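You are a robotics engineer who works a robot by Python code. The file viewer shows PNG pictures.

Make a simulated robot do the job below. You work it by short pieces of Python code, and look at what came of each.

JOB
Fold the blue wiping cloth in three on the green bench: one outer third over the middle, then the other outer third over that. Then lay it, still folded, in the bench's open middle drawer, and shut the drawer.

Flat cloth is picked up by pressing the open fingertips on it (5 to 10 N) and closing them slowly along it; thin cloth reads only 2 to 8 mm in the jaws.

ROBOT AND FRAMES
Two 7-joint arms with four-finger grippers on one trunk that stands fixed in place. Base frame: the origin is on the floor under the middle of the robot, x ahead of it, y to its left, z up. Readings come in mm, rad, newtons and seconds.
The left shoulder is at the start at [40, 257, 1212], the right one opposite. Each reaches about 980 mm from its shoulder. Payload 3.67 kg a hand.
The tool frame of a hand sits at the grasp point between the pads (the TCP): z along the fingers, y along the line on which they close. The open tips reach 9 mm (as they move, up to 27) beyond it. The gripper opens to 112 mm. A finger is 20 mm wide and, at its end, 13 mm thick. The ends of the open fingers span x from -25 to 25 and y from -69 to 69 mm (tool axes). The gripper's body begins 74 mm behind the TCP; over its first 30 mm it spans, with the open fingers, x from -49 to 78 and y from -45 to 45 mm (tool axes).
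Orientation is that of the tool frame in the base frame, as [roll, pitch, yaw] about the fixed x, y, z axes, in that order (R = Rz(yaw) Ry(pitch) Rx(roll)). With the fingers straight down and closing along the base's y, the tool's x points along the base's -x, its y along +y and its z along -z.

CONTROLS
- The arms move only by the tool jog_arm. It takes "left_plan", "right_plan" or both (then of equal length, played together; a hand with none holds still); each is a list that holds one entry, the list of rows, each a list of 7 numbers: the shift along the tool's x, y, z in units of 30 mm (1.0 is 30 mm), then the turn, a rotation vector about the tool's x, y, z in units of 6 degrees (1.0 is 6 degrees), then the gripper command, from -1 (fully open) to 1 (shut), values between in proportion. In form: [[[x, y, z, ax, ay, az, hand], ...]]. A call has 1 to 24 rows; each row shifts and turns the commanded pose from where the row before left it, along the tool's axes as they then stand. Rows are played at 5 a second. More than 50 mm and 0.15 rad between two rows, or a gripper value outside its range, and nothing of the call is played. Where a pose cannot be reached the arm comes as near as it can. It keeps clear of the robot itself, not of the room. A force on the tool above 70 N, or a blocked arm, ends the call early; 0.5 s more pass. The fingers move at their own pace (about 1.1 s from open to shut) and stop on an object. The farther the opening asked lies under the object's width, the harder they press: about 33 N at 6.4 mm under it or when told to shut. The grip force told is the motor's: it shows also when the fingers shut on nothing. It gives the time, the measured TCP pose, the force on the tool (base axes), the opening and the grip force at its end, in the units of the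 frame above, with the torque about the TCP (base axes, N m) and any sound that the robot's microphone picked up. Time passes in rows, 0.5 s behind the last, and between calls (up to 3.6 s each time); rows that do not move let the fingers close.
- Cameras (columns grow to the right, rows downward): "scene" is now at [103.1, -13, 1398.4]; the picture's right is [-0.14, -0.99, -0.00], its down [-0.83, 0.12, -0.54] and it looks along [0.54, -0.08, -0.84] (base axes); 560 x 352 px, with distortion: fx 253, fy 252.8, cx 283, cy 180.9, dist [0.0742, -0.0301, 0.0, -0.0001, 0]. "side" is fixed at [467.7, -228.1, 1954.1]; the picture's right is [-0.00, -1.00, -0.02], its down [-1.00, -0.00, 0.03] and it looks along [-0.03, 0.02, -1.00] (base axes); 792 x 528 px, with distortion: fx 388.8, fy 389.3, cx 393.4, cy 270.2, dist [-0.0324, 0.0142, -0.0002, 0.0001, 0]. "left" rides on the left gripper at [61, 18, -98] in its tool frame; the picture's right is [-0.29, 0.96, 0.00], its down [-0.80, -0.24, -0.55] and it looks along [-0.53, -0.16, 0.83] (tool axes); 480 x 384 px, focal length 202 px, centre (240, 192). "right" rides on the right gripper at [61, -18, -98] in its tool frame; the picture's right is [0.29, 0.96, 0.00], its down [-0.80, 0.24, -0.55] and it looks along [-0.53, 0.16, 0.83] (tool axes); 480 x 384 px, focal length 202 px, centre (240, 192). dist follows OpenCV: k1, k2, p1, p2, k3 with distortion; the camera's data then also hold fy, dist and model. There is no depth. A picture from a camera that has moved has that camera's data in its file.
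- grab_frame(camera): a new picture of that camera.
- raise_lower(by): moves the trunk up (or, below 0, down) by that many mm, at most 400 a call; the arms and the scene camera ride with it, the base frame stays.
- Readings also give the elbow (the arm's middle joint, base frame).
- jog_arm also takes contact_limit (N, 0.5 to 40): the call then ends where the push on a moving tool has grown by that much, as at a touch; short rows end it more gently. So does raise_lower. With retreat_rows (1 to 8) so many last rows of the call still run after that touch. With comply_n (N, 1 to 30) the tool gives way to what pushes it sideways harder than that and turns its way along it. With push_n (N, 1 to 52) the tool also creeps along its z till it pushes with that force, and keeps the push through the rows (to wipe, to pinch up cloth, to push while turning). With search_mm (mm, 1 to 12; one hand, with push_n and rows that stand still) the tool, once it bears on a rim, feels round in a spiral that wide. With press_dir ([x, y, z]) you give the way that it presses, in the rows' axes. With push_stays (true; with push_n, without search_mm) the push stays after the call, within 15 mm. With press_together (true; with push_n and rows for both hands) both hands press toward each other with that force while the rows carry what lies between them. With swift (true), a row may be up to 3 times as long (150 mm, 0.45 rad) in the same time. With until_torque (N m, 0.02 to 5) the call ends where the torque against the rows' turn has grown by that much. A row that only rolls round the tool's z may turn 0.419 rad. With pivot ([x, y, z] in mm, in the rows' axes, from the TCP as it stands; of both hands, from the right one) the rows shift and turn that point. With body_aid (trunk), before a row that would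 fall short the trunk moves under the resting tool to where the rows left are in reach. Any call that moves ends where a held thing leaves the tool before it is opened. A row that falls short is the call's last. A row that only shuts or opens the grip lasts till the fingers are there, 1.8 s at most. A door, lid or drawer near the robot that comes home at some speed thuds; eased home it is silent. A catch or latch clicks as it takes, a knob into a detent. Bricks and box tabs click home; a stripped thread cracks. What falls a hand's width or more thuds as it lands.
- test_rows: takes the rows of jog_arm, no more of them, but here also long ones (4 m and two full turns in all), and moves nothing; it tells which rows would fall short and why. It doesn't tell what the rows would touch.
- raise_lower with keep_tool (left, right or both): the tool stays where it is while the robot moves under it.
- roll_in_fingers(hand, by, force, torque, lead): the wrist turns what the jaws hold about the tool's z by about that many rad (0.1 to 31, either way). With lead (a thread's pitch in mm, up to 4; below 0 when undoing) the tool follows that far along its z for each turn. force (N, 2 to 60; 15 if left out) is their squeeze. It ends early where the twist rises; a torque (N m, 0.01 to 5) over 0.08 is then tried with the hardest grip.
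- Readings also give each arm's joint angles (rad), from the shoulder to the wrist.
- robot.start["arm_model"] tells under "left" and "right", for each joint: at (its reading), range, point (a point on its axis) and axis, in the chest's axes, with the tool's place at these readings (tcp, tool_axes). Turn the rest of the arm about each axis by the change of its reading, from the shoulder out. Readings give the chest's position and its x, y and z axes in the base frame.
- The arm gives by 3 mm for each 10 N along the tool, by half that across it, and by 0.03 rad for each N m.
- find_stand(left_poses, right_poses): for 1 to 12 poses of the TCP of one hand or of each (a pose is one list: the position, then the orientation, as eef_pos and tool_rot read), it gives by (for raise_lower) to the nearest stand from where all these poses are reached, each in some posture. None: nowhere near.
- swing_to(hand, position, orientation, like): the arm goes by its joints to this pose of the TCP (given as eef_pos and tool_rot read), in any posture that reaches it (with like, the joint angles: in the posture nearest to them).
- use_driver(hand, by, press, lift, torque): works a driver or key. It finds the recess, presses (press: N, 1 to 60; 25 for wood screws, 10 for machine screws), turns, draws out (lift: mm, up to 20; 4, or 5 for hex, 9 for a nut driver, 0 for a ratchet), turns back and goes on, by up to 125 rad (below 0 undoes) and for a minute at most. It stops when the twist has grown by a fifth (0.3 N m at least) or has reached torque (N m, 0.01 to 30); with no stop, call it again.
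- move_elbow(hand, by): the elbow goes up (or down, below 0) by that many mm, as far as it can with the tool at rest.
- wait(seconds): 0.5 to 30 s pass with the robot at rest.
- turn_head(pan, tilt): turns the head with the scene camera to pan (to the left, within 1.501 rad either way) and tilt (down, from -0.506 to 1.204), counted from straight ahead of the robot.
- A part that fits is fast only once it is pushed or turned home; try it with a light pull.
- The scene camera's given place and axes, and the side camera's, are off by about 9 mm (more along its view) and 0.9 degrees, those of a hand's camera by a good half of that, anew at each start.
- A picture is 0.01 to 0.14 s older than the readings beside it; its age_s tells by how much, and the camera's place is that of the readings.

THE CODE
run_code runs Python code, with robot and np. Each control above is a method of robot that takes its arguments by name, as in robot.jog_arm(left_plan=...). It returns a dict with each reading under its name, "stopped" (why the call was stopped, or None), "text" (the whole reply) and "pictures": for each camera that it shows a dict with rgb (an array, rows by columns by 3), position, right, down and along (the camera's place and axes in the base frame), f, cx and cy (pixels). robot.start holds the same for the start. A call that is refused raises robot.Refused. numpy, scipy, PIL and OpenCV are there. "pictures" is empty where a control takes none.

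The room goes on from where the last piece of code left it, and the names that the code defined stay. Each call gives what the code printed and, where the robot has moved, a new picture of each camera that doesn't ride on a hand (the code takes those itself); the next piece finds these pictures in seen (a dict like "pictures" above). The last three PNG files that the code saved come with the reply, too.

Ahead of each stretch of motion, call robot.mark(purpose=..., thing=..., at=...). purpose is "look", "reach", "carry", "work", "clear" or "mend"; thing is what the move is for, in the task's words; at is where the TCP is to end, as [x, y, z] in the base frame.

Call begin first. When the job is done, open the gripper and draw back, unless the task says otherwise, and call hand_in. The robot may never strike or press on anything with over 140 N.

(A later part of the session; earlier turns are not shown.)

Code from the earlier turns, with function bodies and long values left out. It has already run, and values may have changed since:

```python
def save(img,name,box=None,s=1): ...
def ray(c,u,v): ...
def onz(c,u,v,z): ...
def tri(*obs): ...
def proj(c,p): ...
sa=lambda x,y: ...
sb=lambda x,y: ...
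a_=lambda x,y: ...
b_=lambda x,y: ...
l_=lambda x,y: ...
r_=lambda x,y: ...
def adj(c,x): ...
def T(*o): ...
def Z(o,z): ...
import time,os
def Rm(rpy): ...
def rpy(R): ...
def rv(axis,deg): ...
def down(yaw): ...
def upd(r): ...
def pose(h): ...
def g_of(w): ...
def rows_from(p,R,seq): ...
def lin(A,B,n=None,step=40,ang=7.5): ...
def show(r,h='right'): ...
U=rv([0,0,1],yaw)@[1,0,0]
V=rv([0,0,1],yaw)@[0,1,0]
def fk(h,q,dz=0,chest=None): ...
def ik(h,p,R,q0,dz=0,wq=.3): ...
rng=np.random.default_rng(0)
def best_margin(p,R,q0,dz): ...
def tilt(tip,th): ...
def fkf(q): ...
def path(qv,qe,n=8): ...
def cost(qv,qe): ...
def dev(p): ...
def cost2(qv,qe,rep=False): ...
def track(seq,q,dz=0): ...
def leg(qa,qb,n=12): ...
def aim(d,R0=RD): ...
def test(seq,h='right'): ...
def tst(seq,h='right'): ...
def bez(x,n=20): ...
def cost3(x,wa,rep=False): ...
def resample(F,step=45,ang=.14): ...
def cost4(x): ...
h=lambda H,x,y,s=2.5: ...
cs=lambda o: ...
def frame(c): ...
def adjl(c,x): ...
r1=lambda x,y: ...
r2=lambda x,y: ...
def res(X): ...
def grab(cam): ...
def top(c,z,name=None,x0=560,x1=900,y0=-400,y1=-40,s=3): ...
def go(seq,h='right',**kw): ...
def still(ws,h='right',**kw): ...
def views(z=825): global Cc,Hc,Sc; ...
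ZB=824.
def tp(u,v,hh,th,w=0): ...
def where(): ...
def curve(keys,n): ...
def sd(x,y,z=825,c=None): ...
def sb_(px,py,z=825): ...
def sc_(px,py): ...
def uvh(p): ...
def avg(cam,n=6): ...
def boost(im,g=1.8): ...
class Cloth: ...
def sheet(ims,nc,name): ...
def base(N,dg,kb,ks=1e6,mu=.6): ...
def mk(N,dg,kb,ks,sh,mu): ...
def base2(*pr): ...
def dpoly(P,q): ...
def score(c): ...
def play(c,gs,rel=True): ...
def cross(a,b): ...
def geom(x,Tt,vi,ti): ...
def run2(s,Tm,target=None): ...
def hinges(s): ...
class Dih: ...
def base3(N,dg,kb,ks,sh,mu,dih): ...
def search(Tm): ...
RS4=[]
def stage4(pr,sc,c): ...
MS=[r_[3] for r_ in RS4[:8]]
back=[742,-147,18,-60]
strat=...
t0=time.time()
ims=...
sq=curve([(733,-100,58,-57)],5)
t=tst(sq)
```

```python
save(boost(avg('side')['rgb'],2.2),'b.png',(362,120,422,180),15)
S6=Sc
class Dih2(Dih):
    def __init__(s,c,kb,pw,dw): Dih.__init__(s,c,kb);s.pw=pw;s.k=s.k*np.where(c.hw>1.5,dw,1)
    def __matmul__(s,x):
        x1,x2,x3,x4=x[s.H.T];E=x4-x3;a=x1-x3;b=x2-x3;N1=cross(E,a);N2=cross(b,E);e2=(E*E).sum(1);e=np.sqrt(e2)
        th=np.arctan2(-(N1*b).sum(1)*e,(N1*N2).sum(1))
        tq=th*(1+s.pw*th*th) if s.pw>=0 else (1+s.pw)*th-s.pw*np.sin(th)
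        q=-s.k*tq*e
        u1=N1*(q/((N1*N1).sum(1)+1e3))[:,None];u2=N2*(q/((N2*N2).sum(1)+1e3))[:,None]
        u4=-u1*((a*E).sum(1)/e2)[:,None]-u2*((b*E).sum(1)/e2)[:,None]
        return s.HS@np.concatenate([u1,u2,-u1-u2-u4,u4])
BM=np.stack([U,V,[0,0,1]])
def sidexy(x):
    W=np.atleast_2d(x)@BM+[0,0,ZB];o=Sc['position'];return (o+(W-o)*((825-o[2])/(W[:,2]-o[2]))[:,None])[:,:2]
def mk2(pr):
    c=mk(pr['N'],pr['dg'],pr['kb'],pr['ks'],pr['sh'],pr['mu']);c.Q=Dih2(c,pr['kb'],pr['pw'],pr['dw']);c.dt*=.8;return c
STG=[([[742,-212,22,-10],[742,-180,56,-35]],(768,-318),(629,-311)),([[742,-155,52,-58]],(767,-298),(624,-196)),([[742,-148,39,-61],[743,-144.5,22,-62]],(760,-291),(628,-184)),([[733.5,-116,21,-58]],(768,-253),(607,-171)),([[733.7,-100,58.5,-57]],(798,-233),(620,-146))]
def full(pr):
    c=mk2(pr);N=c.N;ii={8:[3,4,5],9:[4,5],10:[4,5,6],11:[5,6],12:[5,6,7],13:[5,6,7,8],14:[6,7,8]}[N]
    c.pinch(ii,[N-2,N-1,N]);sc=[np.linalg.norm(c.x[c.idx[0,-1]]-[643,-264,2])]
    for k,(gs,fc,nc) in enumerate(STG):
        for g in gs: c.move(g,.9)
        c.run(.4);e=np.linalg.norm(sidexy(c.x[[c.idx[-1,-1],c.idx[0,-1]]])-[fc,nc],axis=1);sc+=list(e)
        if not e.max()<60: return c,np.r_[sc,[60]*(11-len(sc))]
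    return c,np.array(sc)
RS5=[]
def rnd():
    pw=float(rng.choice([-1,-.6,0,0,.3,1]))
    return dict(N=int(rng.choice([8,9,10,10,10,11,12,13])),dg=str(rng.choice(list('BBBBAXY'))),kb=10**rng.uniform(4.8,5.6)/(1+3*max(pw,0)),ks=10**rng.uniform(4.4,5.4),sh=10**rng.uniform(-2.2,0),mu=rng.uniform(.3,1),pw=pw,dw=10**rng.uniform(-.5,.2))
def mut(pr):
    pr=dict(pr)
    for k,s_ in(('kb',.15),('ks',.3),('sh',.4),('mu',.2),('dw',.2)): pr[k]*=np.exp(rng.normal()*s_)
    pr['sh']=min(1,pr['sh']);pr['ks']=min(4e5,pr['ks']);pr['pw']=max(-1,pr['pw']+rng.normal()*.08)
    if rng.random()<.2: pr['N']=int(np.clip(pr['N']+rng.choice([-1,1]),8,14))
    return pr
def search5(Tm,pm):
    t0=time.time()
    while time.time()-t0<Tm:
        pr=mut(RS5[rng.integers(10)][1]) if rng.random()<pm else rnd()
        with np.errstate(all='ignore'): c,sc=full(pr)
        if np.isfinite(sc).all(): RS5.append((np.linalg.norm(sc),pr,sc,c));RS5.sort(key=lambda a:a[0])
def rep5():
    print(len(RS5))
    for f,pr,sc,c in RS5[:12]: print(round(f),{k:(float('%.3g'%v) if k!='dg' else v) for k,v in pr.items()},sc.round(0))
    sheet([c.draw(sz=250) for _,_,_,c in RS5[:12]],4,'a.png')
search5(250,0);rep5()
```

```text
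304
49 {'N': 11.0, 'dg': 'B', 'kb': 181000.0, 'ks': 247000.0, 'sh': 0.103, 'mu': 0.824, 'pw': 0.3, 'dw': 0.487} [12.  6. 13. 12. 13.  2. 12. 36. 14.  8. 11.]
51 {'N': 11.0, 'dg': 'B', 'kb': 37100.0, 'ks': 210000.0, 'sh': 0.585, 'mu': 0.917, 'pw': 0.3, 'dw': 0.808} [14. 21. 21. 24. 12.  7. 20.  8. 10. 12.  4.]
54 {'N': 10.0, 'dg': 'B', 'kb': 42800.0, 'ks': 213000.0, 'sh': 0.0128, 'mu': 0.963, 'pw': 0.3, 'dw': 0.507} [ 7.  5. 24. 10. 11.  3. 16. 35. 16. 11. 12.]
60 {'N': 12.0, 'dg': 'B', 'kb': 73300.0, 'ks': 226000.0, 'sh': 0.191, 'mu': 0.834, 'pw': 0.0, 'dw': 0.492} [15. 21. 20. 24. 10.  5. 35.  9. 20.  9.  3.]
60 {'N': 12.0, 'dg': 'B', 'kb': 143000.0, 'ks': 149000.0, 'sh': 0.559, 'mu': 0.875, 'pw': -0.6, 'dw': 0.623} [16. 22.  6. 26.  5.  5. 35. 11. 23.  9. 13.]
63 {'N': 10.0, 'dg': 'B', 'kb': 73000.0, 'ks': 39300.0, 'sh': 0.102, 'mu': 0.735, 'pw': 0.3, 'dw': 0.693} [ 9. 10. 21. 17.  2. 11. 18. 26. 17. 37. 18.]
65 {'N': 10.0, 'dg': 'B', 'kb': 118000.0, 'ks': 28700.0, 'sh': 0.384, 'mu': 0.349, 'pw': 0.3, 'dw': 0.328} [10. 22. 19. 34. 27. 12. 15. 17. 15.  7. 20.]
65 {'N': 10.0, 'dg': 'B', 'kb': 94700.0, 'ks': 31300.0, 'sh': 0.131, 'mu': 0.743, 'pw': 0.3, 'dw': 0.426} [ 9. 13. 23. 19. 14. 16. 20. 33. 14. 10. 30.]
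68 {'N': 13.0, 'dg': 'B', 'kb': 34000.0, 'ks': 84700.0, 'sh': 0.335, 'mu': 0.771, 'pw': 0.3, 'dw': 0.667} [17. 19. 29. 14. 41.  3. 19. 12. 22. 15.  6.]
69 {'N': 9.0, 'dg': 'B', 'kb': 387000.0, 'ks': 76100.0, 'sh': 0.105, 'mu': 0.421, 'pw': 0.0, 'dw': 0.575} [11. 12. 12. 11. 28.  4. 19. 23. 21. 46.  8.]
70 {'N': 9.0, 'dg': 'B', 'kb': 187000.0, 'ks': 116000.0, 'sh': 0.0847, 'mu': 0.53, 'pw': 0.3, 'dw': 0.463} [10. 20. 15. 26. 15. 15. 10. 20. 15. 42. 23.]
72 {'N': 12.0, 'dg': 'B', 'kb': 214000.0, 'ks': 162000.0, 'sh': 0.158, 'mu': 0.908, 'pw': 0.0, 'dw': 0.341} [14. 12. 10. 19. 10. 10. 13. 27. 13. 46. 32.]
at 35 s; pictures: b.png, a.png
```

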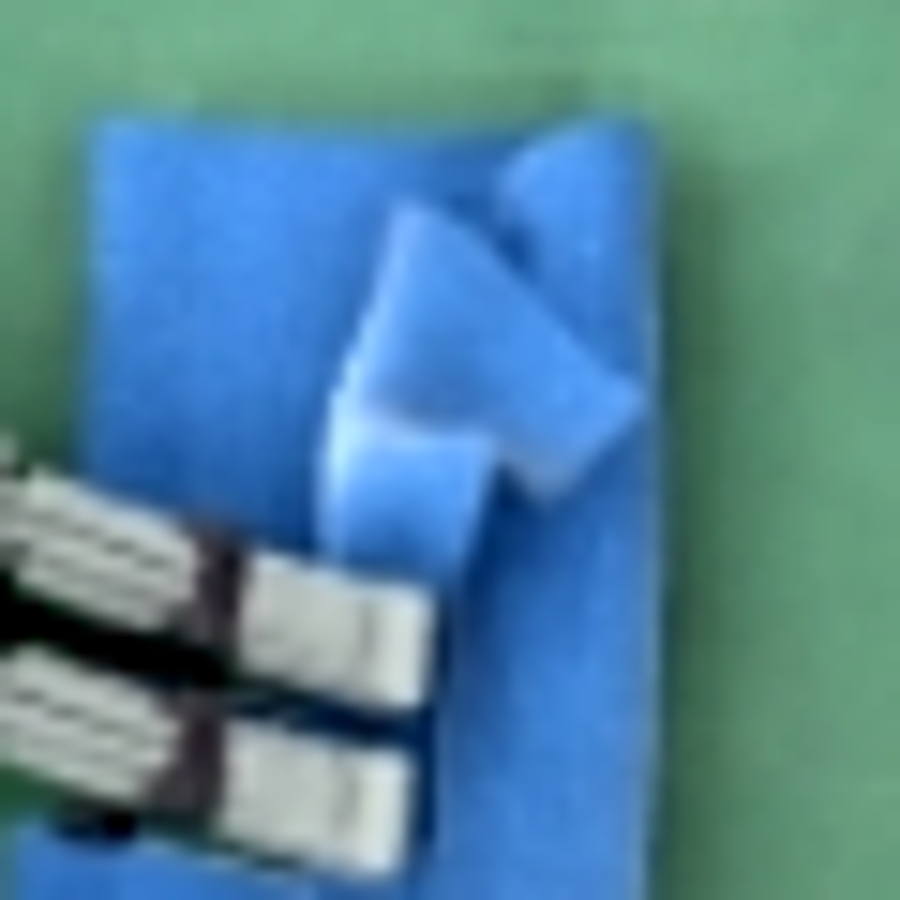

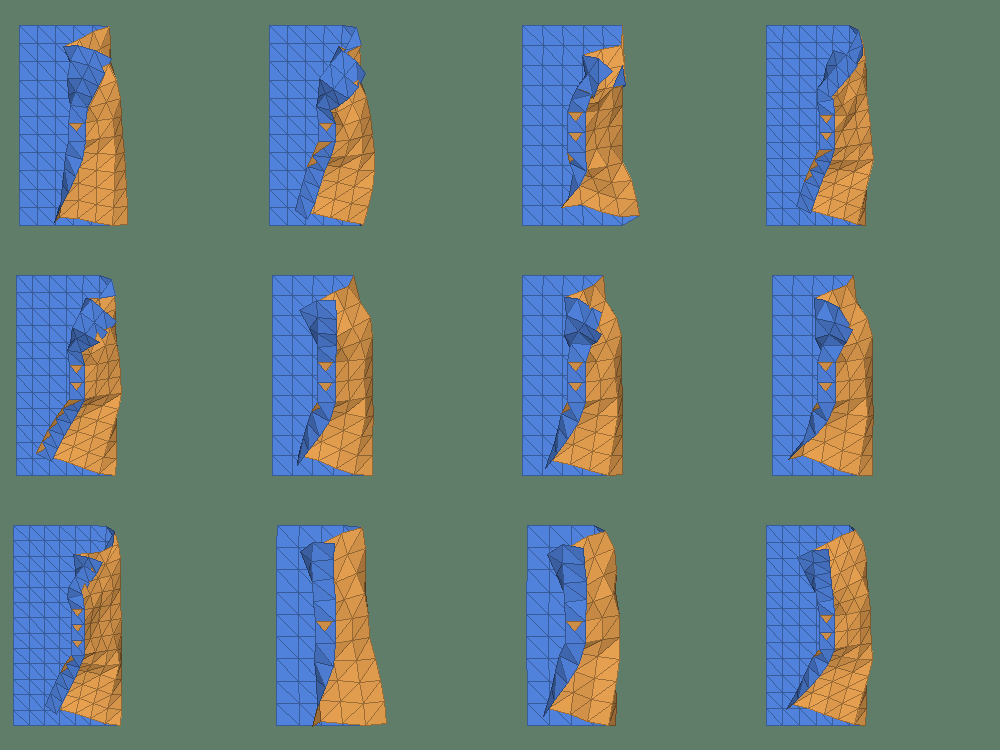

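```python
search5(270,.85);rep5()
```

```text
444
36 {'N': 11.0, 'dg': 'B', 'kb': 162000.0, 'ks': 300000.0, 'sh': 0.0449, 'mu': 0.905, 'pw': 0.367, 'dw': 0.641} [11.  6. 14.  7. 17.  5. 11. 18.  4.  5. 11.]
40 {'N': 11.0, 'dg': 'B', 'kb': 204000.0, 'ks': 252000.0, 'sh': 0.0584, 'mu': 1.01, 'pw': 0.222, 'dw': 0.559} [11.  6. 13.  8.  8.  5. 11. 23.  5. 18. 12.]
42 {'N': 11.0, 'dg': 'B', 'kb': 214000.0, 'ks': 362000.0, 'sh': 0.0554, 'mu': 0.546, 'pw': 0.443, 'dw': 0.432} [10.  5. 12. 10. 16.  4. 11. 19.  9. 21. 11.]
47 {'N': 11.0, 'dg': 'B', 'kb': 42300.0, 'ks': 179000.0, 'sh': 0.83, 'mu': 0.85, 'pw': 0.265, 'dw': 1.09} [14. 18. 19. 22. 10.  6. 20.  5.  8. 13.  4.]
47 {'N': 11.0, 'dg': 'B', 'kb': 165000.0, 'ks': 211000.0, 'sh': 0.0569, 'mu': 0.697, 'pw': 0.426, 'dw': 0.527} [10.  7. 18.  9. 11.  7. 11. 27.  4. 22. 13.]
47 {'N': 11.0, 'dg': 'B', 'kb': 183000.0, 'ks': 311000.0, 'sh': 0.064, 'mu': 0.963, 'pw': 0.489, 'dw': 0.423} [11.  5. 13. 10. 10.  0. 11. 21. 14. 29. 11.]
48 {'N': 11.0, 'dg': 'B', 'kb': 156000.0, 'ks': 233000.0, 'sh': 0.031, 'mu': 1.15, 'pw': 0.306, 'dw': 0.682} [10. 10. 12. 10. 14. 13.  9. 27.  4. 21. 15.]
49 {'N': 11.0, 'dg': 'B', 'kb': 200000.0, 'ks': 147000.0, 'sh': 0.07, 'mu': 0.955, 'pw': 0.276, 'dw': 0.491} [11.  9. 14. 11.  8. 11. 11. 31.  4. 20. 14.]
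49 {'N': 11.0, 'dg': 'B', 'kb': 181000.0, 'ks': 247000.0, 'sh': 0.103, 'mu': 0.824, 'pw': 0.3, 'dw': 0.487} [12.  6. 13. 12. 13.  2. 12. 36. 14.  8. 11.]
49 {'N': 11.0, 'dg': 'B', 'kb': 148000.0, 'ks': 298000.0, 'sh': 0.0825, 'mu': 0.721, 'pw': 0.383, 'dw': 0.508} [12.  6. 14. 12. 11.  2. 12. 36. 17.  3. 10.]
50 {'N': 12.0, 'dg': 'B', 'kb': 154000.0, 'ks': 193000.0, 'sh': 0.0545, 'mu': 1.12, 'pw': 0.529, 'dw': 0.714} [12.  1. 10. 11. 11.  2. 16. 16. 10. 31. 20.]
50 {'N': 11.0, 'dg': 'B', 'kb': 194000.0, 'ks': 389000.0, 'sh': 0.0693, 'mu': 0.881, 'pw': 0.389, 'dw': 0.525} [11.  4. 11. 13. 14.  7. 11. 37. 12.  8. 12.]
at 35 s; pictures: a.png
```

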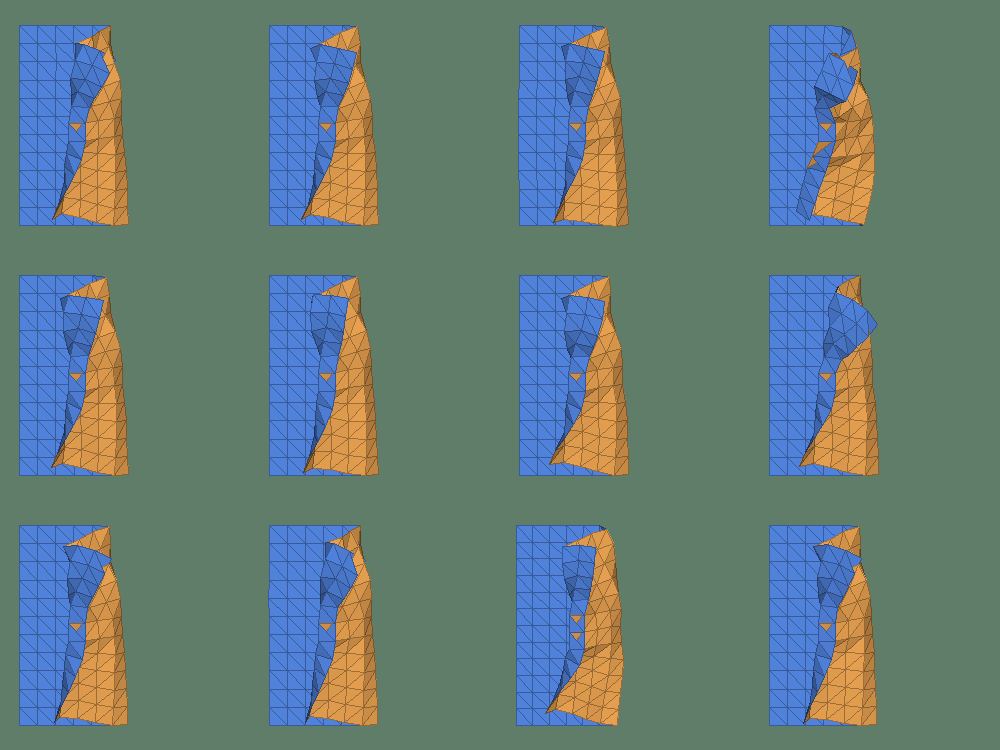

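```python
soft=[r_ for r_ in RS5 if r_[1]['kb']<1.2e5 and r_[0]<70]
MS=[RS5[0][3],RS5[1][3],RS5[7][3],soft[0][3]]+[r_[3] for r_ in soft if r_[1]['N']==10][:3]+[r_[3] for r_ in soft if r_[1]['N']==12][:1]
print(len(MS))
back=[744,-142,18,-60]
strat={'back':[back],'lowback':[[738,-112,20,-58],back],'l70':[[730,-65,55,-50],[738,-110,45,-56],back],'l70low':[[730,-65,25,-50],[738,-110,40,-56],back],
'h100':[[730,-80,100,-52],[738,-125,60,-56],back],'h130':[[730,-70,130,-50],[738,-125,70,-56],back],
'roll':[[733,-95,60,-55,0,35],back],'pit-':[[733,-95,60,-57,-25,0],back],'u-':[[705,-100,55,-75],back],'t90':[[695,-110,60,-90],back],'pit+':[[720,-95,60,-50,15,0],back],'comb':[[715,-90,70,-75,-10,20],back]}
ims=[];t0=time.time()
for k in strat:
    o=[play(c,strat[k]) for c in MS];ims+=[a.draw(k+' held',sz=150) for a,b in o]+[b.draw(k,sz=150) for a,b in o]
sheet(ims[:64],8,'a.png');sheet(ims[64:128],8,'b.png');sheet(ims[128:],8,'c.png');print(time.time()-t0)
```

```text
8
80.96782565116882
at 35 s; pictures: a.png, b.png, c.png
```

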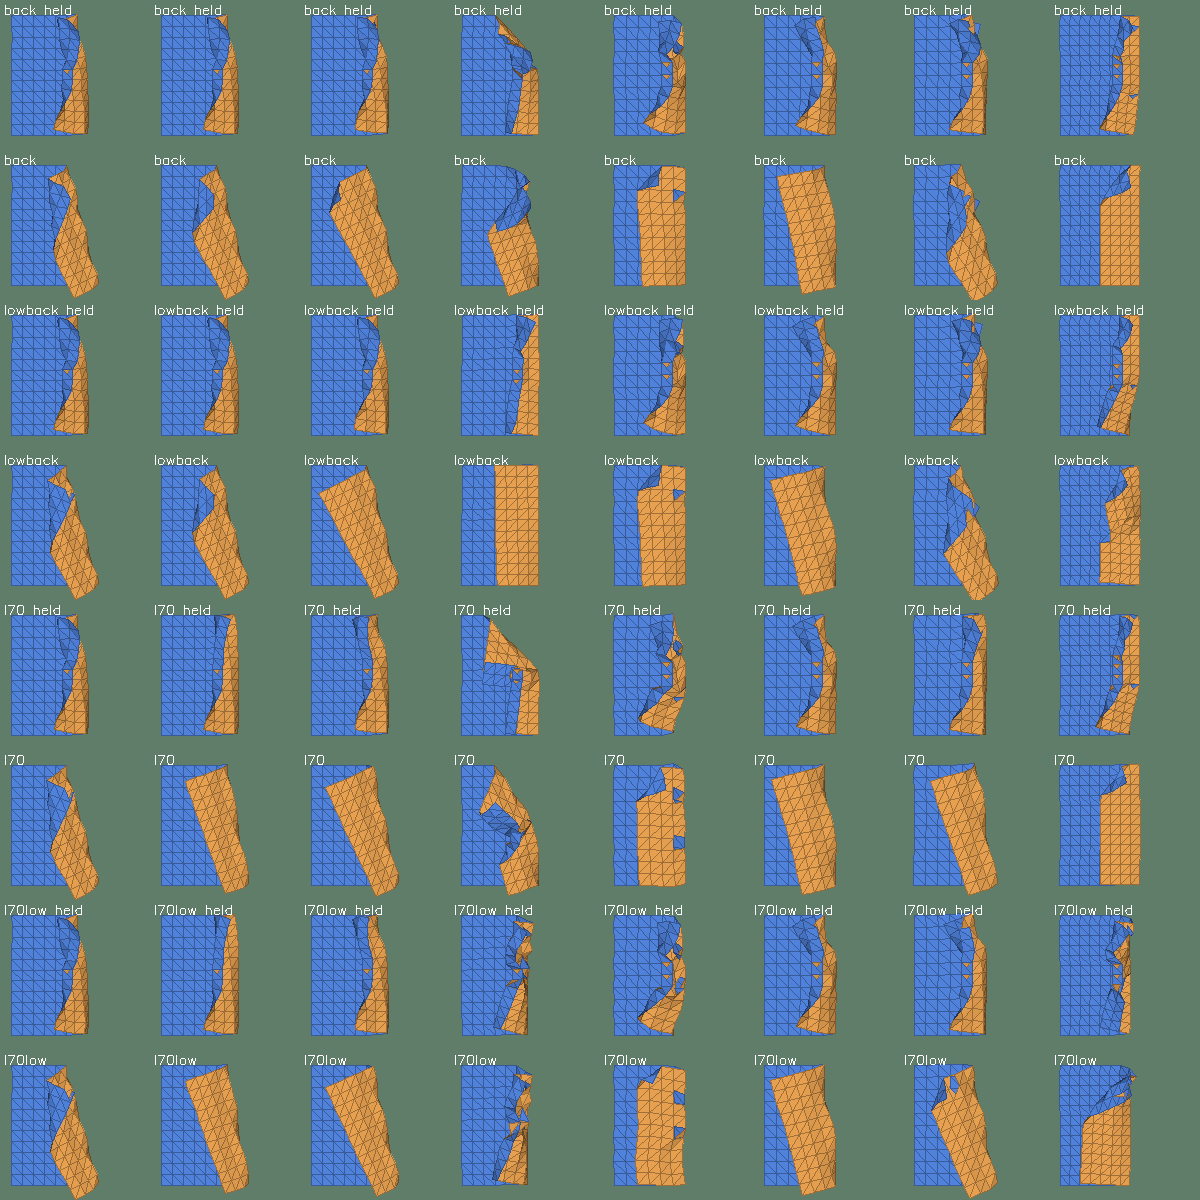

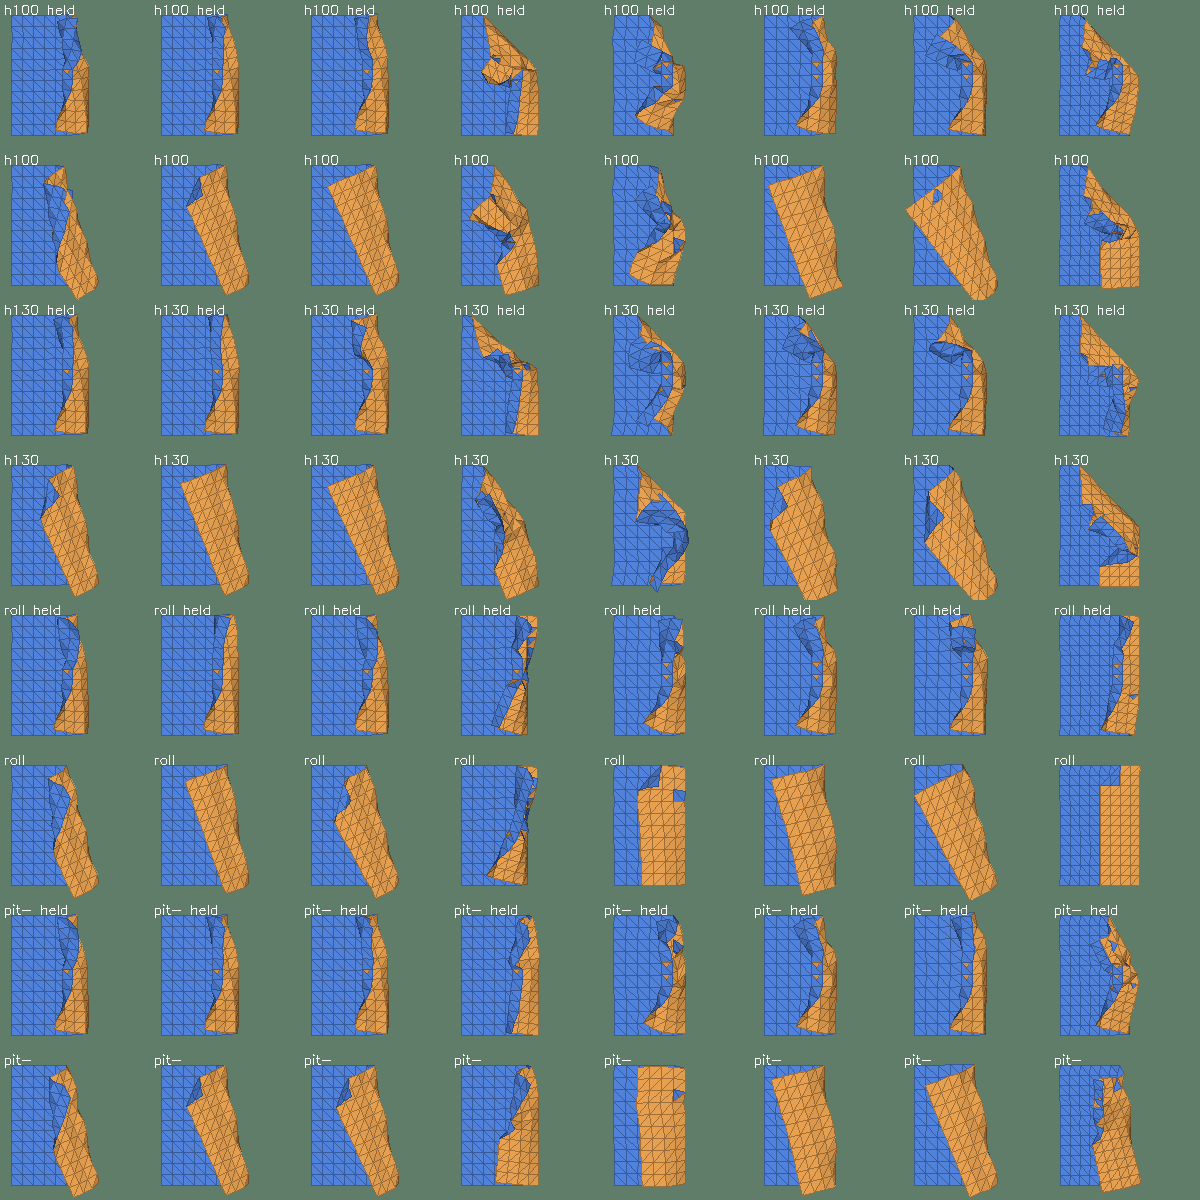

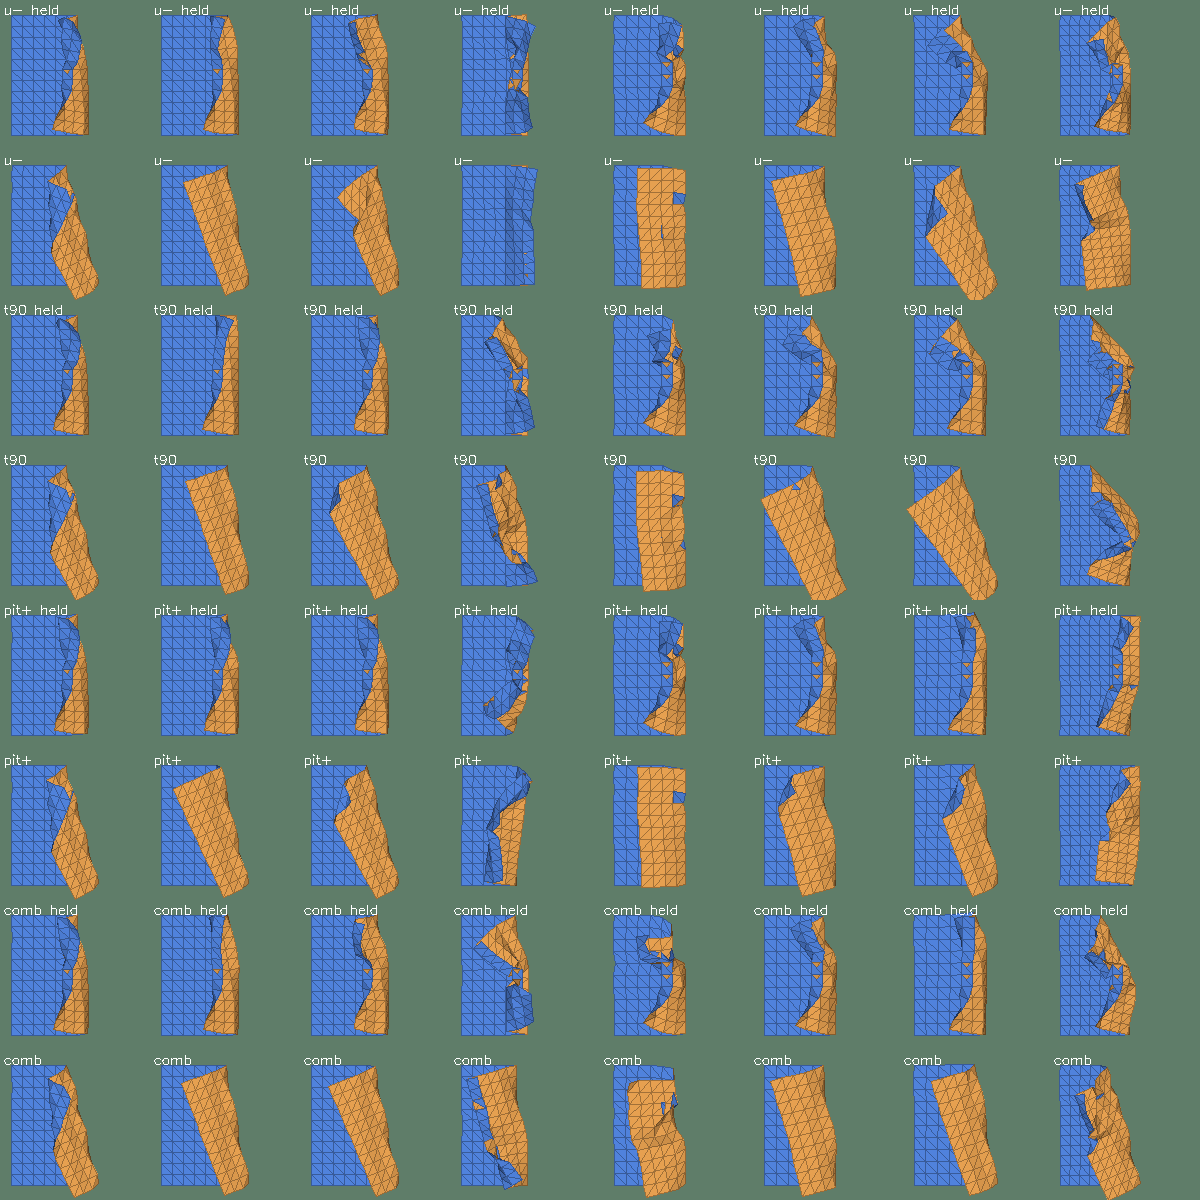

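```python
sq=curve([(738,-118,34,-59),(744,-141,17,-60)],8)
t=tst(sq);print(t)
if t.startswith('every'):
    robot.mark(purpose='work',thing='right third of the blue wiping cloth, laid on the middle',at=sq[-1][0].tolist())
    go(sq);print(where());views()
```

```text
every row is in reach
stopped: None t 37.2
  eef_pos [722.6, -206.3, 853.0]
  tool_rot [-2.103, 0.007, 3.021]
  ft_force [0.5, -0.1, 0.7]
  wrist_torque [0.05, -0.01, 0.02]
  opening 4.7
  gripper_force 32.5
  elbow [389.2, -195.0, 1043.1]
  joint angles [1.641, -0.101, -2.154, 0.515, 1.281, -1.981, 0.565]
  | right joints allow a turn about the tool's z of: [2.443, -3.491]
  | trunk travel left (down, up): [-153.0, 361.0]
  | chest position: [5.8, 1.4, 1030.0]
[ 741.993 -141.694   15.807  -59.508]
at 37 s; pictures: scene, side, a.png, b.png, c.png
```

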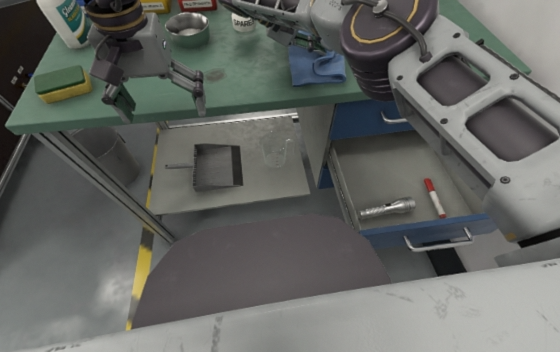

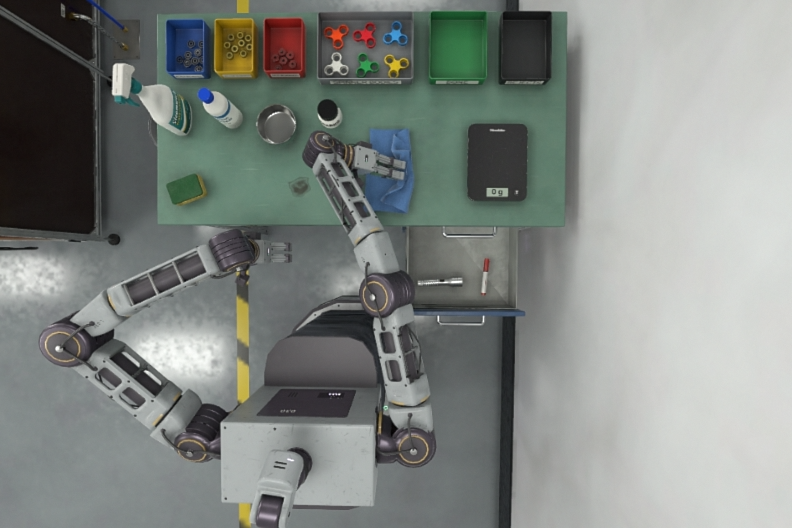

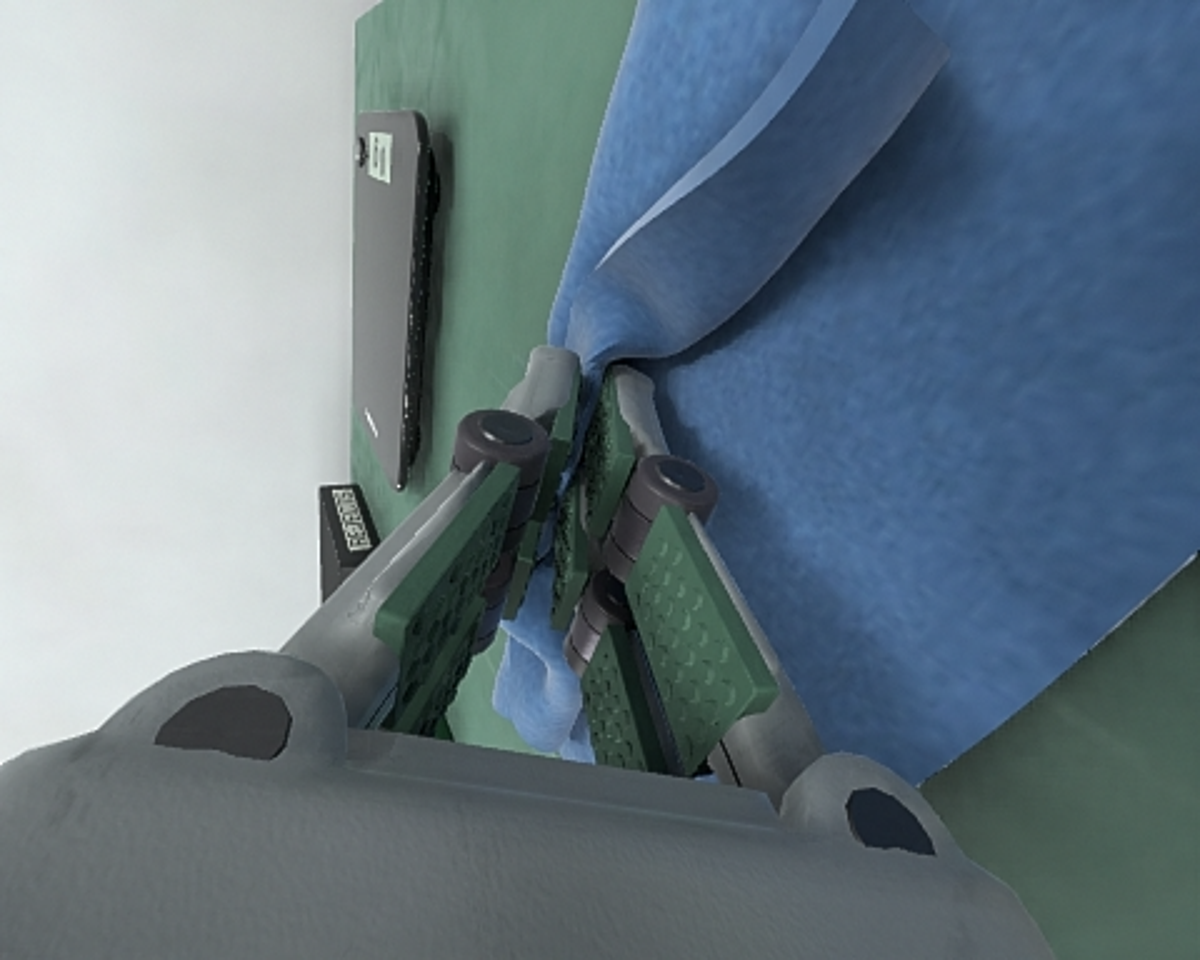

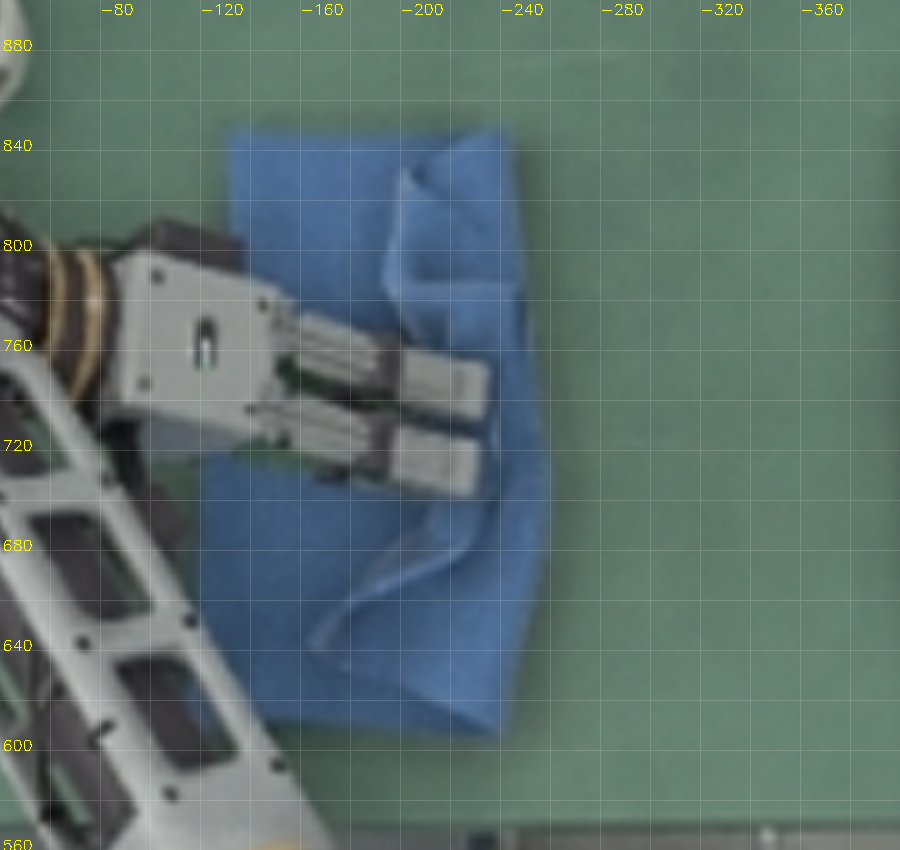

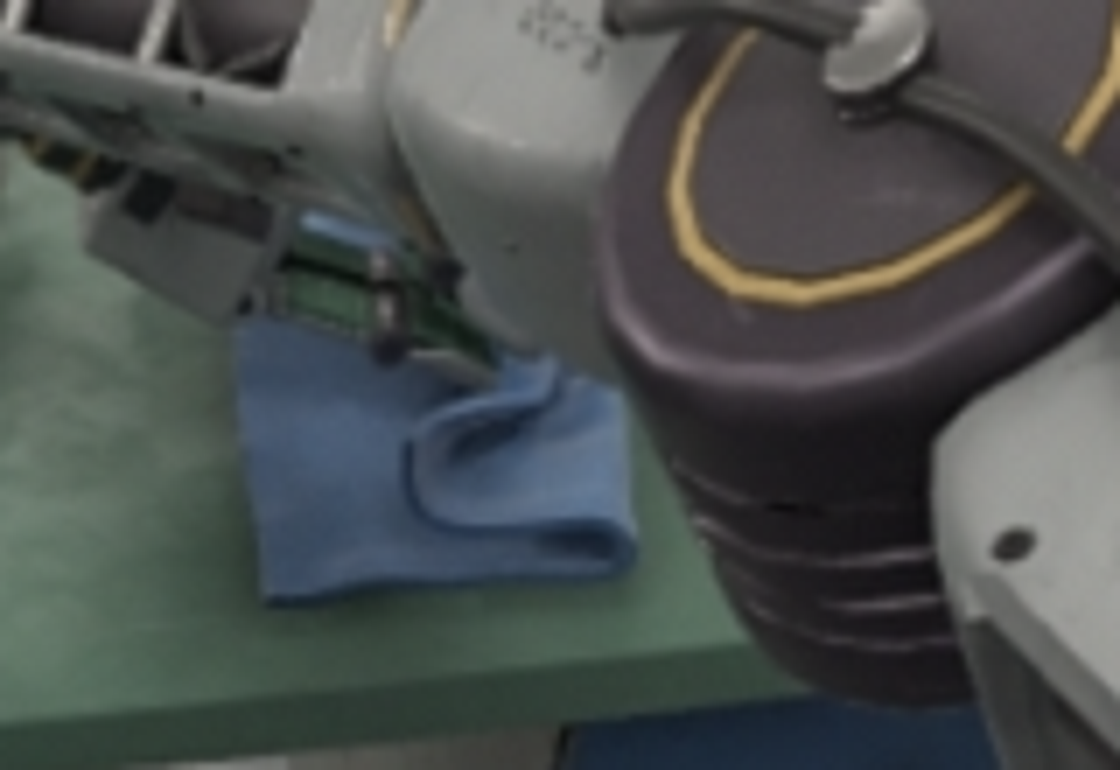

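```python
def run3(s,Tm,target=None):
    n=max(1,int(Tm/s.dt));x,v,dt=s.x,s.v,s.dt;pin=s.pin;TH=getattr(s,'TH',3.);nv=len(x);muc=getattr(s,'muc',s.mu)
    if not hasattr(s,'ok'):
        s.ok=np.ones((nv,len(s.T)),bool)
        for k in range(3): s.ok[s.T[:,k],np.arange(len(s.T))]=False
        s.sg=np.zeros(s.ok.shape)
    if len(pin): vp=((x[pin] if target is None else target)-x[pin])/(n*dt)
    kc=.12/dt**2
    for k in range(n):
        if k%5==0:
            cen=x[s.T].mean(1);d2=(x*x).sum(1)[:,None]+(cen*cen).sum(1)-2*x@cen.T
            vi,ti=np.nonzero((d2<(s.a*.85)**2)&s.ok);b,nn,dd=geom(x,s.T,vi,ti)
            m=(b.min(1)>-.12)&(abs(dd)<10);vi,ti,b,nn,dd=vi[m],ti[m],b[m],nn[m],dd[m]
            sg=s.sg[vi,ti];sg=np.where(sg==0,np.sign(dd),sg);s.sg=np.zeros(s.ok.shape);s.sg[vi,ti]=sg;nn=nn*sg[:,None]
            J=np.zeros((len(vi),nv));ar=np.arange(len(vi));J[ar,vi]=1
            for q in range(3): J[ar,s.T[ti,q]]-=b[:,q]
            wt=1/np.bincount(vi,minlength=nv)[vi]
        d=s.D@(x+.3*dt*v);l=np.sqrt((d*d).sum(1));f=-(s.Dt@(d*(s.ks*(1-s.l0/l))[:,None]))-s.Q@x
        if len(vi):
            vr=J@v;vn=(vr*nn).sum(1);fn=np.maximum(0,TH-((J@x)*nn).sum(1)-dt*vn)*kc*wt;vt=vr-vn[:,None]*nn
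            f+=J.T@(fn[:,None]*nn-vt*np.minimum(.15*wt/dt,muc*fn/(np.sqrt((vt*vt).sum(1))+1e-9))[:,None])
        f[:,2]-=9810;v=(v+dt*f)*(1-6*dt)
        dz=np.maximum(0,-x[:,2]/dt-v[:,2]);v[:,2]+=dz
        v[:,:2]*=np.maximum(0,1-s.mu*dz/(np.hypot(v[:,0],v[:,1])+1e-9))[:,None]
        if len(pin): v[pin]=vp
        x=x+dt*v
    s.x,s.v=x,v
Cloth.run=run3
STG=[([[742,-212,22,-10],[742,-180,56,-35]],(768,-318),(629,-311),None),([[742,-155,52,-58]],(767,-298),(624,-196),(-253,-262,-280)),([[742,-148,39,-61],[743,-144.5,22,-62]],(760,-291),(628,-184),(-256,-268,-282)),([[733.5,-116,21,-58]],(768,-253),(607,-171),(-248,-251,-255)),([[733.7,-100,58.5,-57]],(798,-233),(620,-146),(-228,-235,-235)),([[738,-118,34,-59],[742,-141.7,16,-60]],(790,-247),(640,-164),(-243,-260,-245))]
def mk3(pr):
    c=mk2(pr);c.TH=pr.get('TH',3);c.muc=pr.get('muc',c.mu);return c
def full(pr):
    c=mk3(pr);N=c.N;ii={8:[3,4,5],9:[4,5],10:[4,5,6],11:[5,6],12:[5,6,7],13:[5,6,7,8],14:[6,7,8]}[N]
    c.pinch(ii,[N-2,N-1,N]);sc=[np.linalg.norm(c.x[c.idx[0,-1]]-[643,-264,2])];I=c.idx;xl=c.x[I[:,0],1].mean()
    for k,(gs,fc,nc,fo) in enumerate(STG):
        for g in gs: c.move(g,.8)
        c.run(.3);X=sidexy(c.x);e=np.linalg.norm(X[[I[-1,-1],I[0,-1]]]-[fc,nc],axis=1);sc+=list(e)
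        if fo:
            Fa=X[I[-1]];sc.append(np.linalg.norm(np.array([X[I[0],1].min(),X[I[N//2],1].min(),np.where(Fa[:,0]>828,Fa[:,1],0).min()])-fo)*.7)
        if not e.max()<50: return c,np.r_[sc,[50]*(19-len(sc))]
    return c,np.array(sc+[1.5*abs(c.x[I[:,0],1].mean()-xl+9)])
seeds=[dict(r_[1],TH=4,muc=.5) for r_ in RS5[:6]+soft[:8]]+[dict(N=p[0],dg=p[1],kb=p[2],ks=p[3],sh=p[4],mu=p[5],pw=0 if p[6] else -1,dw=1,TH=4,muc=.5) for _,p,_,_ in RS4[:10] if p[0]<13]
RS5old=RS5;RS5=[]
def rnd():
    if seeds: return seeds.pop()
    pw=float(rng.choice([-1,-.6,0,0,.3]))
    return dict(N=int(rng.choice([9,10,10,11,12])),dg='B',kb=10**rng.uniform(4.9,5.6)/(1+3*max(pw,0)),ks=10**rng.uniform(4.6,5.5),sh=10**rng.uniform(-2,0),mu=rng.uniform(.25,.9),pw=pw,dw=10**rng.uniform(-.4,.1),TH=rng.uniform(3,6),muc=rng.uniform(.2,1.2))
def mut(pr):
    pr=dict(pr)
    for k,s_ in(('kb',.15),('ks',.3),('sh',.4),('mu',.25),('dw',.2),('TH',.1),('muc',.25)): pr[k]*=np.exp(rng.normal()*s_)
    pr['sh']=min(1,pr['sh']);pr['ks']=min(4e5,pr['ks']);pr['pw']=max(-1,pr['pw']+rng.normal()*.1);pr['TH']=min(6.5,pr['TH'])
    if rng.random()<.2: pr['N']=int(np.clip(pr['N']+rng.choice([-1,1]),8,13))
    return pr
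search5(280,0);rep5()
```

```text
245
60 {'N': 11.0, 'dg': 'B', 'kb': 214000.0, 'ks': 362000.0, 'sh': 0.0554, 'mu': 0.546, 'pw': 0.443, 'dw': 0.432, 'TH': 4.0, 'muc': 0.5} [10.  5. 12. 11. 11.  7.  4. 11.  9. 20. 10.  7. 14. 10.  3. 24. 34.  8. 14.]
61 {'N': 11.0, 'dg': 'B', 'kb': 204000.0, 'ks': 252000.0, 'sh': 0.0584, 'mu': 1.01, 'pw': 0.222, 'dw': 0.559, 'TH': 4.0, 'muc': 0.5} [11.  6. 13.  8. 15.  6.  4. 11.  9. 23.  4.  5. 19. 13.  4. 24. 30.  7. 14.]
61 {'N': 11.0, 'dg': 'B', 'kb': 183000.0, 'ks': 311000.0, 'sh': 0.064, 'mu': 0.963, 'pw': 0.489, 'dw': 0.423, 'TH': 4.0, 'muc': 0.5} [11.  5. 14. 10. 11.  7.  1. 11.  9. 21. 16.  9. 15. 11.  3. 23. 32.  7. 13.]
69 {'N': 12.0, 'dg': 'B', 'kb': 66000.0, 'ks': 150000.0, 'sh': 0.139, 'mu': 0.654, 'pw': 0.0651, 'dw': 0.542, 'TH': 4.0, 'muc': 0.5} [14. 12. 23. 20. 10.  2.  5. 12.  4. 15. 10.  8. 15.  4. 12. 33. 27. 23. 13.]
72 {'N': 12.0, 'dg': 'B', 'kb': 216000.0, 'ks': 187000.0, 'sh': 0.0258, 'mu': 0.529, 'pw': -0.6, 'dw': 0.602, 'TH': 5.25, 'muc': 0.933} [12.  5. 11.  9. 15.  3. 11. 11.  4. 27.  1.  6. 35. 12. 17. 23. 23. 25. 14.]
75 {'N': 11.0, 'dg': 'B', 'kb': 288000.0, 'ks': 211000.0, 'sh': 0.0919, 'mu': 0.844, 'pw': 0.0, 'dw': 0.422, 'TH': 5.14, 'muc': 0.76} [12.  7. 11. 14. 15.  5.  7. 14.  9. 23.  6.  5. 28. 16.  3. 40. 25. 21. 14.]
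76 {'N': 11.0, 'dg': 'B', 'kb': 42300.0, 'ks': 179000.0, 'sh': 0.83, 'mu': 0.85, 'pw': 0.265, 'dw': 1.09, 'TH': 4.0, 'muc': 0.5} [14. 18. 19. 22. 14. 19. 12. 20.  9.  5.  6. 10.  8.  4. 12. 15. 44. 22. 13.]
76 {'N': 11.0, 'dg': 'B', 'kb': 42300.0, 'ks': 179000.0, 'sh': 0.83, 'mu': 0.85, 'pw': 0.265, 'dw': 1.09, 'TH': 4.0, 'muc': 0.5} [14. 18. 19. 22. 14. 19. 12. 20.  9.  5.  6. 10.  8.  4. 12. 15. 44. 22. 13.]
79 {'N': 10.0, 'dg': 'B', 'kb': 167000.0, 'ks': 128000.0, 'sh': 0.0334, 'mu': 0.471, 'pw': 0.3, 'dw': 0.44, 'TH': 5.05, 'muc': 0.858} [ 6. 12. 15. 19.  5.  8.  8. 21. 13. 23. 10.  6.  1. 16. 10. 43. 36. 20. 14.]
80 {'N': 11.0, 'dg': 'B', 'kb': 37100.0, 'ks': 210000.0, 'sh': 0.585, 'mu': 0.917, 'pw': 0.3, 'dw': 0.808, 'TH': 4.0, 'muc': 0.5} [14. 21. 21. 24. 13. 19.  7. 20.  9.  7.  7. 13. 17.  4. 17. 19. 44. 22. 13.]
82 {'N': 10.0, 'dg': 'B', 'kb': 185000.0, 'ks': 99600.0, 'sh': 0.0294, 'mu': 0.462, 'pw': 0.0, 'dw': 0.871, 'TH': 4.46, 'muc': 0.696} [ 7.  7. 14. 13. 28. 12. 11. 19. 12. 24. 17. 13. 31.  7. 10. 41. 17. 19. 14.]
83 {'N': 12.0, 'dg': 'B', 'kb': 84900.0, 'ks': 124000.0, 'sh': 0.0822, 'mu': 0.756, 'pw': -1.0, 'dw': 0.602, 'TH': 4.96, 'muc': 0.593} [14. 12. 24. 15. 17.  3.  5. 34.  5. 22. 36.  6. 23. 25.  5. 12. 24. 17. 14.]
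at 37 s; pictures: a.png
```

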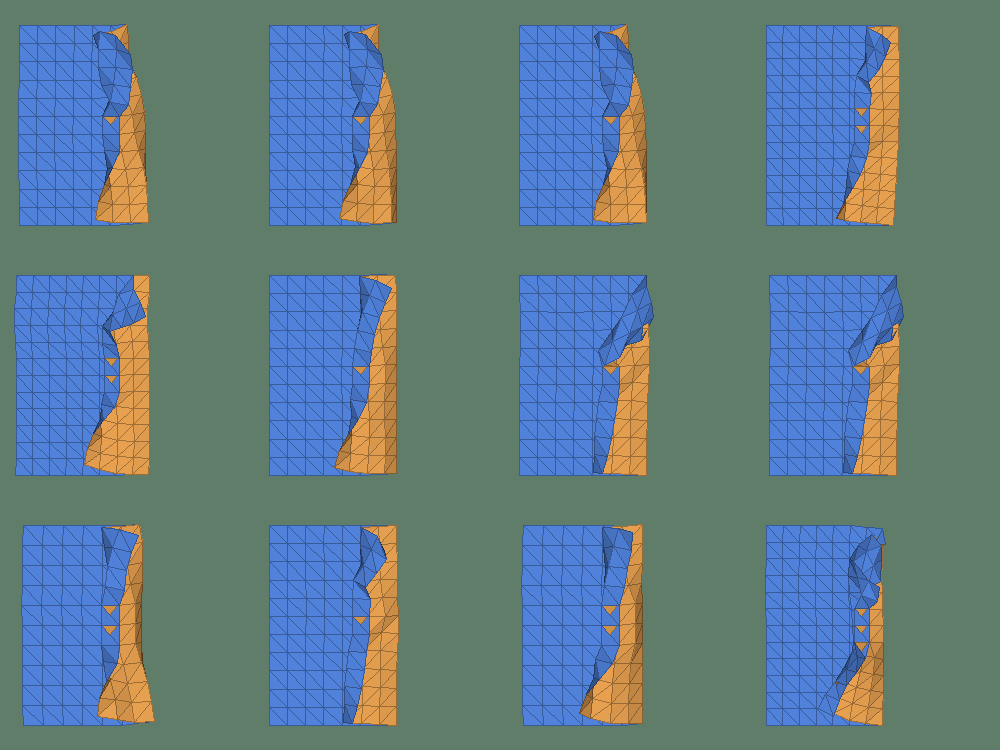

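```python
search5(280,.8);rep5()
```

```text
383
60 {'N': 11.0, 'dg': 'B', 'kb': 214000.0, 'ks': 362000.0, 'sh': 0.0554, 'mu': 0.546, 'pw': 0.443, 'dw': 0.432, 'TH': 4.0, 'muc': 0.5} [10.  5. 12. 11. 11.  7.  4. 11.  9. 20. 10.  7. 14. 10.  3. 24. 34.  8. 14.]
61 {'N': 11.0, 'dg': 'B', 'kb': 204000.0, 'ks': 252000.0, 'sh': 0.0584, 'mu': 1.01, 'pw': 0.222, 'dw': 0.559, 'TH': 4.0, 'muc': 0.5} [11.  6. 13.  8. 15.  6.  4. 11.  9. 23.  4.  5. 19. 13.  4. 24. 30.  7. 14.]
61 {'N': 11.0, 'dg': 'B', 'kb': 183000.0, 'ks': 311000.0, 'sh': 0.064, 'mu': 0.963, 'pw': 0.489, 'dw': 0.423, 'TH': 4.0, 'muc': 0.5} [11.  5. 14. 10. 11.  7.  1. 11.  9. 21. 16.  9. 15. 11.  3. 23. 32.  7. 13.]
66 {'N': 11.0, 'dg': 'B', 'kb': 197000.0, 'ks': 400000.0, 'sh': 0.0378, 'mu': 0.47, 'pw': 0.561, 'dw': 0.52, 'TH': 3.58, 'muc': 0.495} [10.  7. 11. 17. 13.  6. 10. 13.  8. 19.  8.  7. 21. 10.  5. 25. 35.  9. 15.]
66 {'N': 11.0, 'dg': 'B', 'kb': 214000.0, 'ks': 335000.0, 'sh': 0.0547, 'mu': 0.796, 'pw': 0.504, 'dw': 0.445, 'TH': 3.42, 'muc': 0.59} [10.  6. 11. 19. 13.  5. 11. 12.  8. 23. 10.  8. 19. 10.  3. 23. 34.  9. 14.]
66 {'N': 11.0, 'dg': 'B', 'kb': 206000.0, 'ks': 338000.0, 'sh': 0.0489, 'mu': 0.767, 'pw': 0.595, 'dw': 0.487, 'TH': 3.72, 'muc': 0.56} [10.  7. 10. 16. 14.  5.  9. 13.  8. 20.  9.  7. 20. 10.  5. 25. 36.  9. 14.]
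68 {'N': 11.0, 'dg': 'B', 'kb': 190000.0, 'ks': 387000.0, 'sh': 0.0495, 'mu': 0.762, 'pw': 0.83, 'dw': 0.346, 'TH': 2.95, 'muc': 0.461} [10. 11. 11. 19. 15.  6. 12. 13.  8. 25. 10.  8. 16. 11.  4. 23. 36.  9. 14.]
68 {'N': 11.0, 'dg': 'B', 'kb': 226000.0, 'ks': 400000.0, 'sh': 0.027, 'mu': 0.831, 'pw': 0.612, 'dw': 0.572, 'TH': 3.58, 'muc': 0.559} [ 9.  7. 10. 12. 18.  7.  7. 16.  7. 18.  4.  7. 22.  9.  5. 27. 39. 11. 14.]
69 {'N': 11.0, 'dg': 'B', 'kb': 196000.0, 'ks': 183000.0, 'sh': 0.0812, 'mu': 0.817, 'pw': 0.647, 'dw': 0.454, 'TH': 3.82, 'muc': 0.425} [10. 10. 12. 17. 11.  5. 12. 14.  7. 25.  8.  8. 19. 11.  4. 25. 37.  9. 14.]
69 {'N': 11.0, 'dg': 'B', 'kb': 207000.0, 'ks': 302000.0, 'sh': 0.0424, 'mu': 0.588, 'pw': 0.676, 'dw': 0.419, 'TH': 3.45, 'muc': 0.728} [ 9. 11. 12. 17. 16.  7. 12. 15.  7. 27.  6.  8.  9. 10.  3. 25. 38. 10. 14.]
69 {'N': 11.0, 'dg': 'B', 'kb': 209000.0, 'ks': 400000.0, 'sh': 0.0233, 'mu': 1.05, 'pw': 0.511, 'dw': 0.577, 'TH': 3.67, 'muc': 0.508} [ 9.  7. 11. 14. 12.  6. 11. 14.  7. 25.  1.  8. 22.  9.  4. 28. 37. 10. 14.]
69 {'N': 11.0, 'dg': 'B', 'kb': 216000.0, 'ks': 347000.0, 'sh': 0.066, 'mu': 0.674, 'pw': 0.32, 'dw': 0.376, 'TH': 4.46, 'muc': 0.343} [11.  6. 13. 12.  8.  6.  2. 11.  9. 16. 12.  8. 16. 12.  3. 40. 31. 19. 14.]
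at 37 s; pictures: a.png
```

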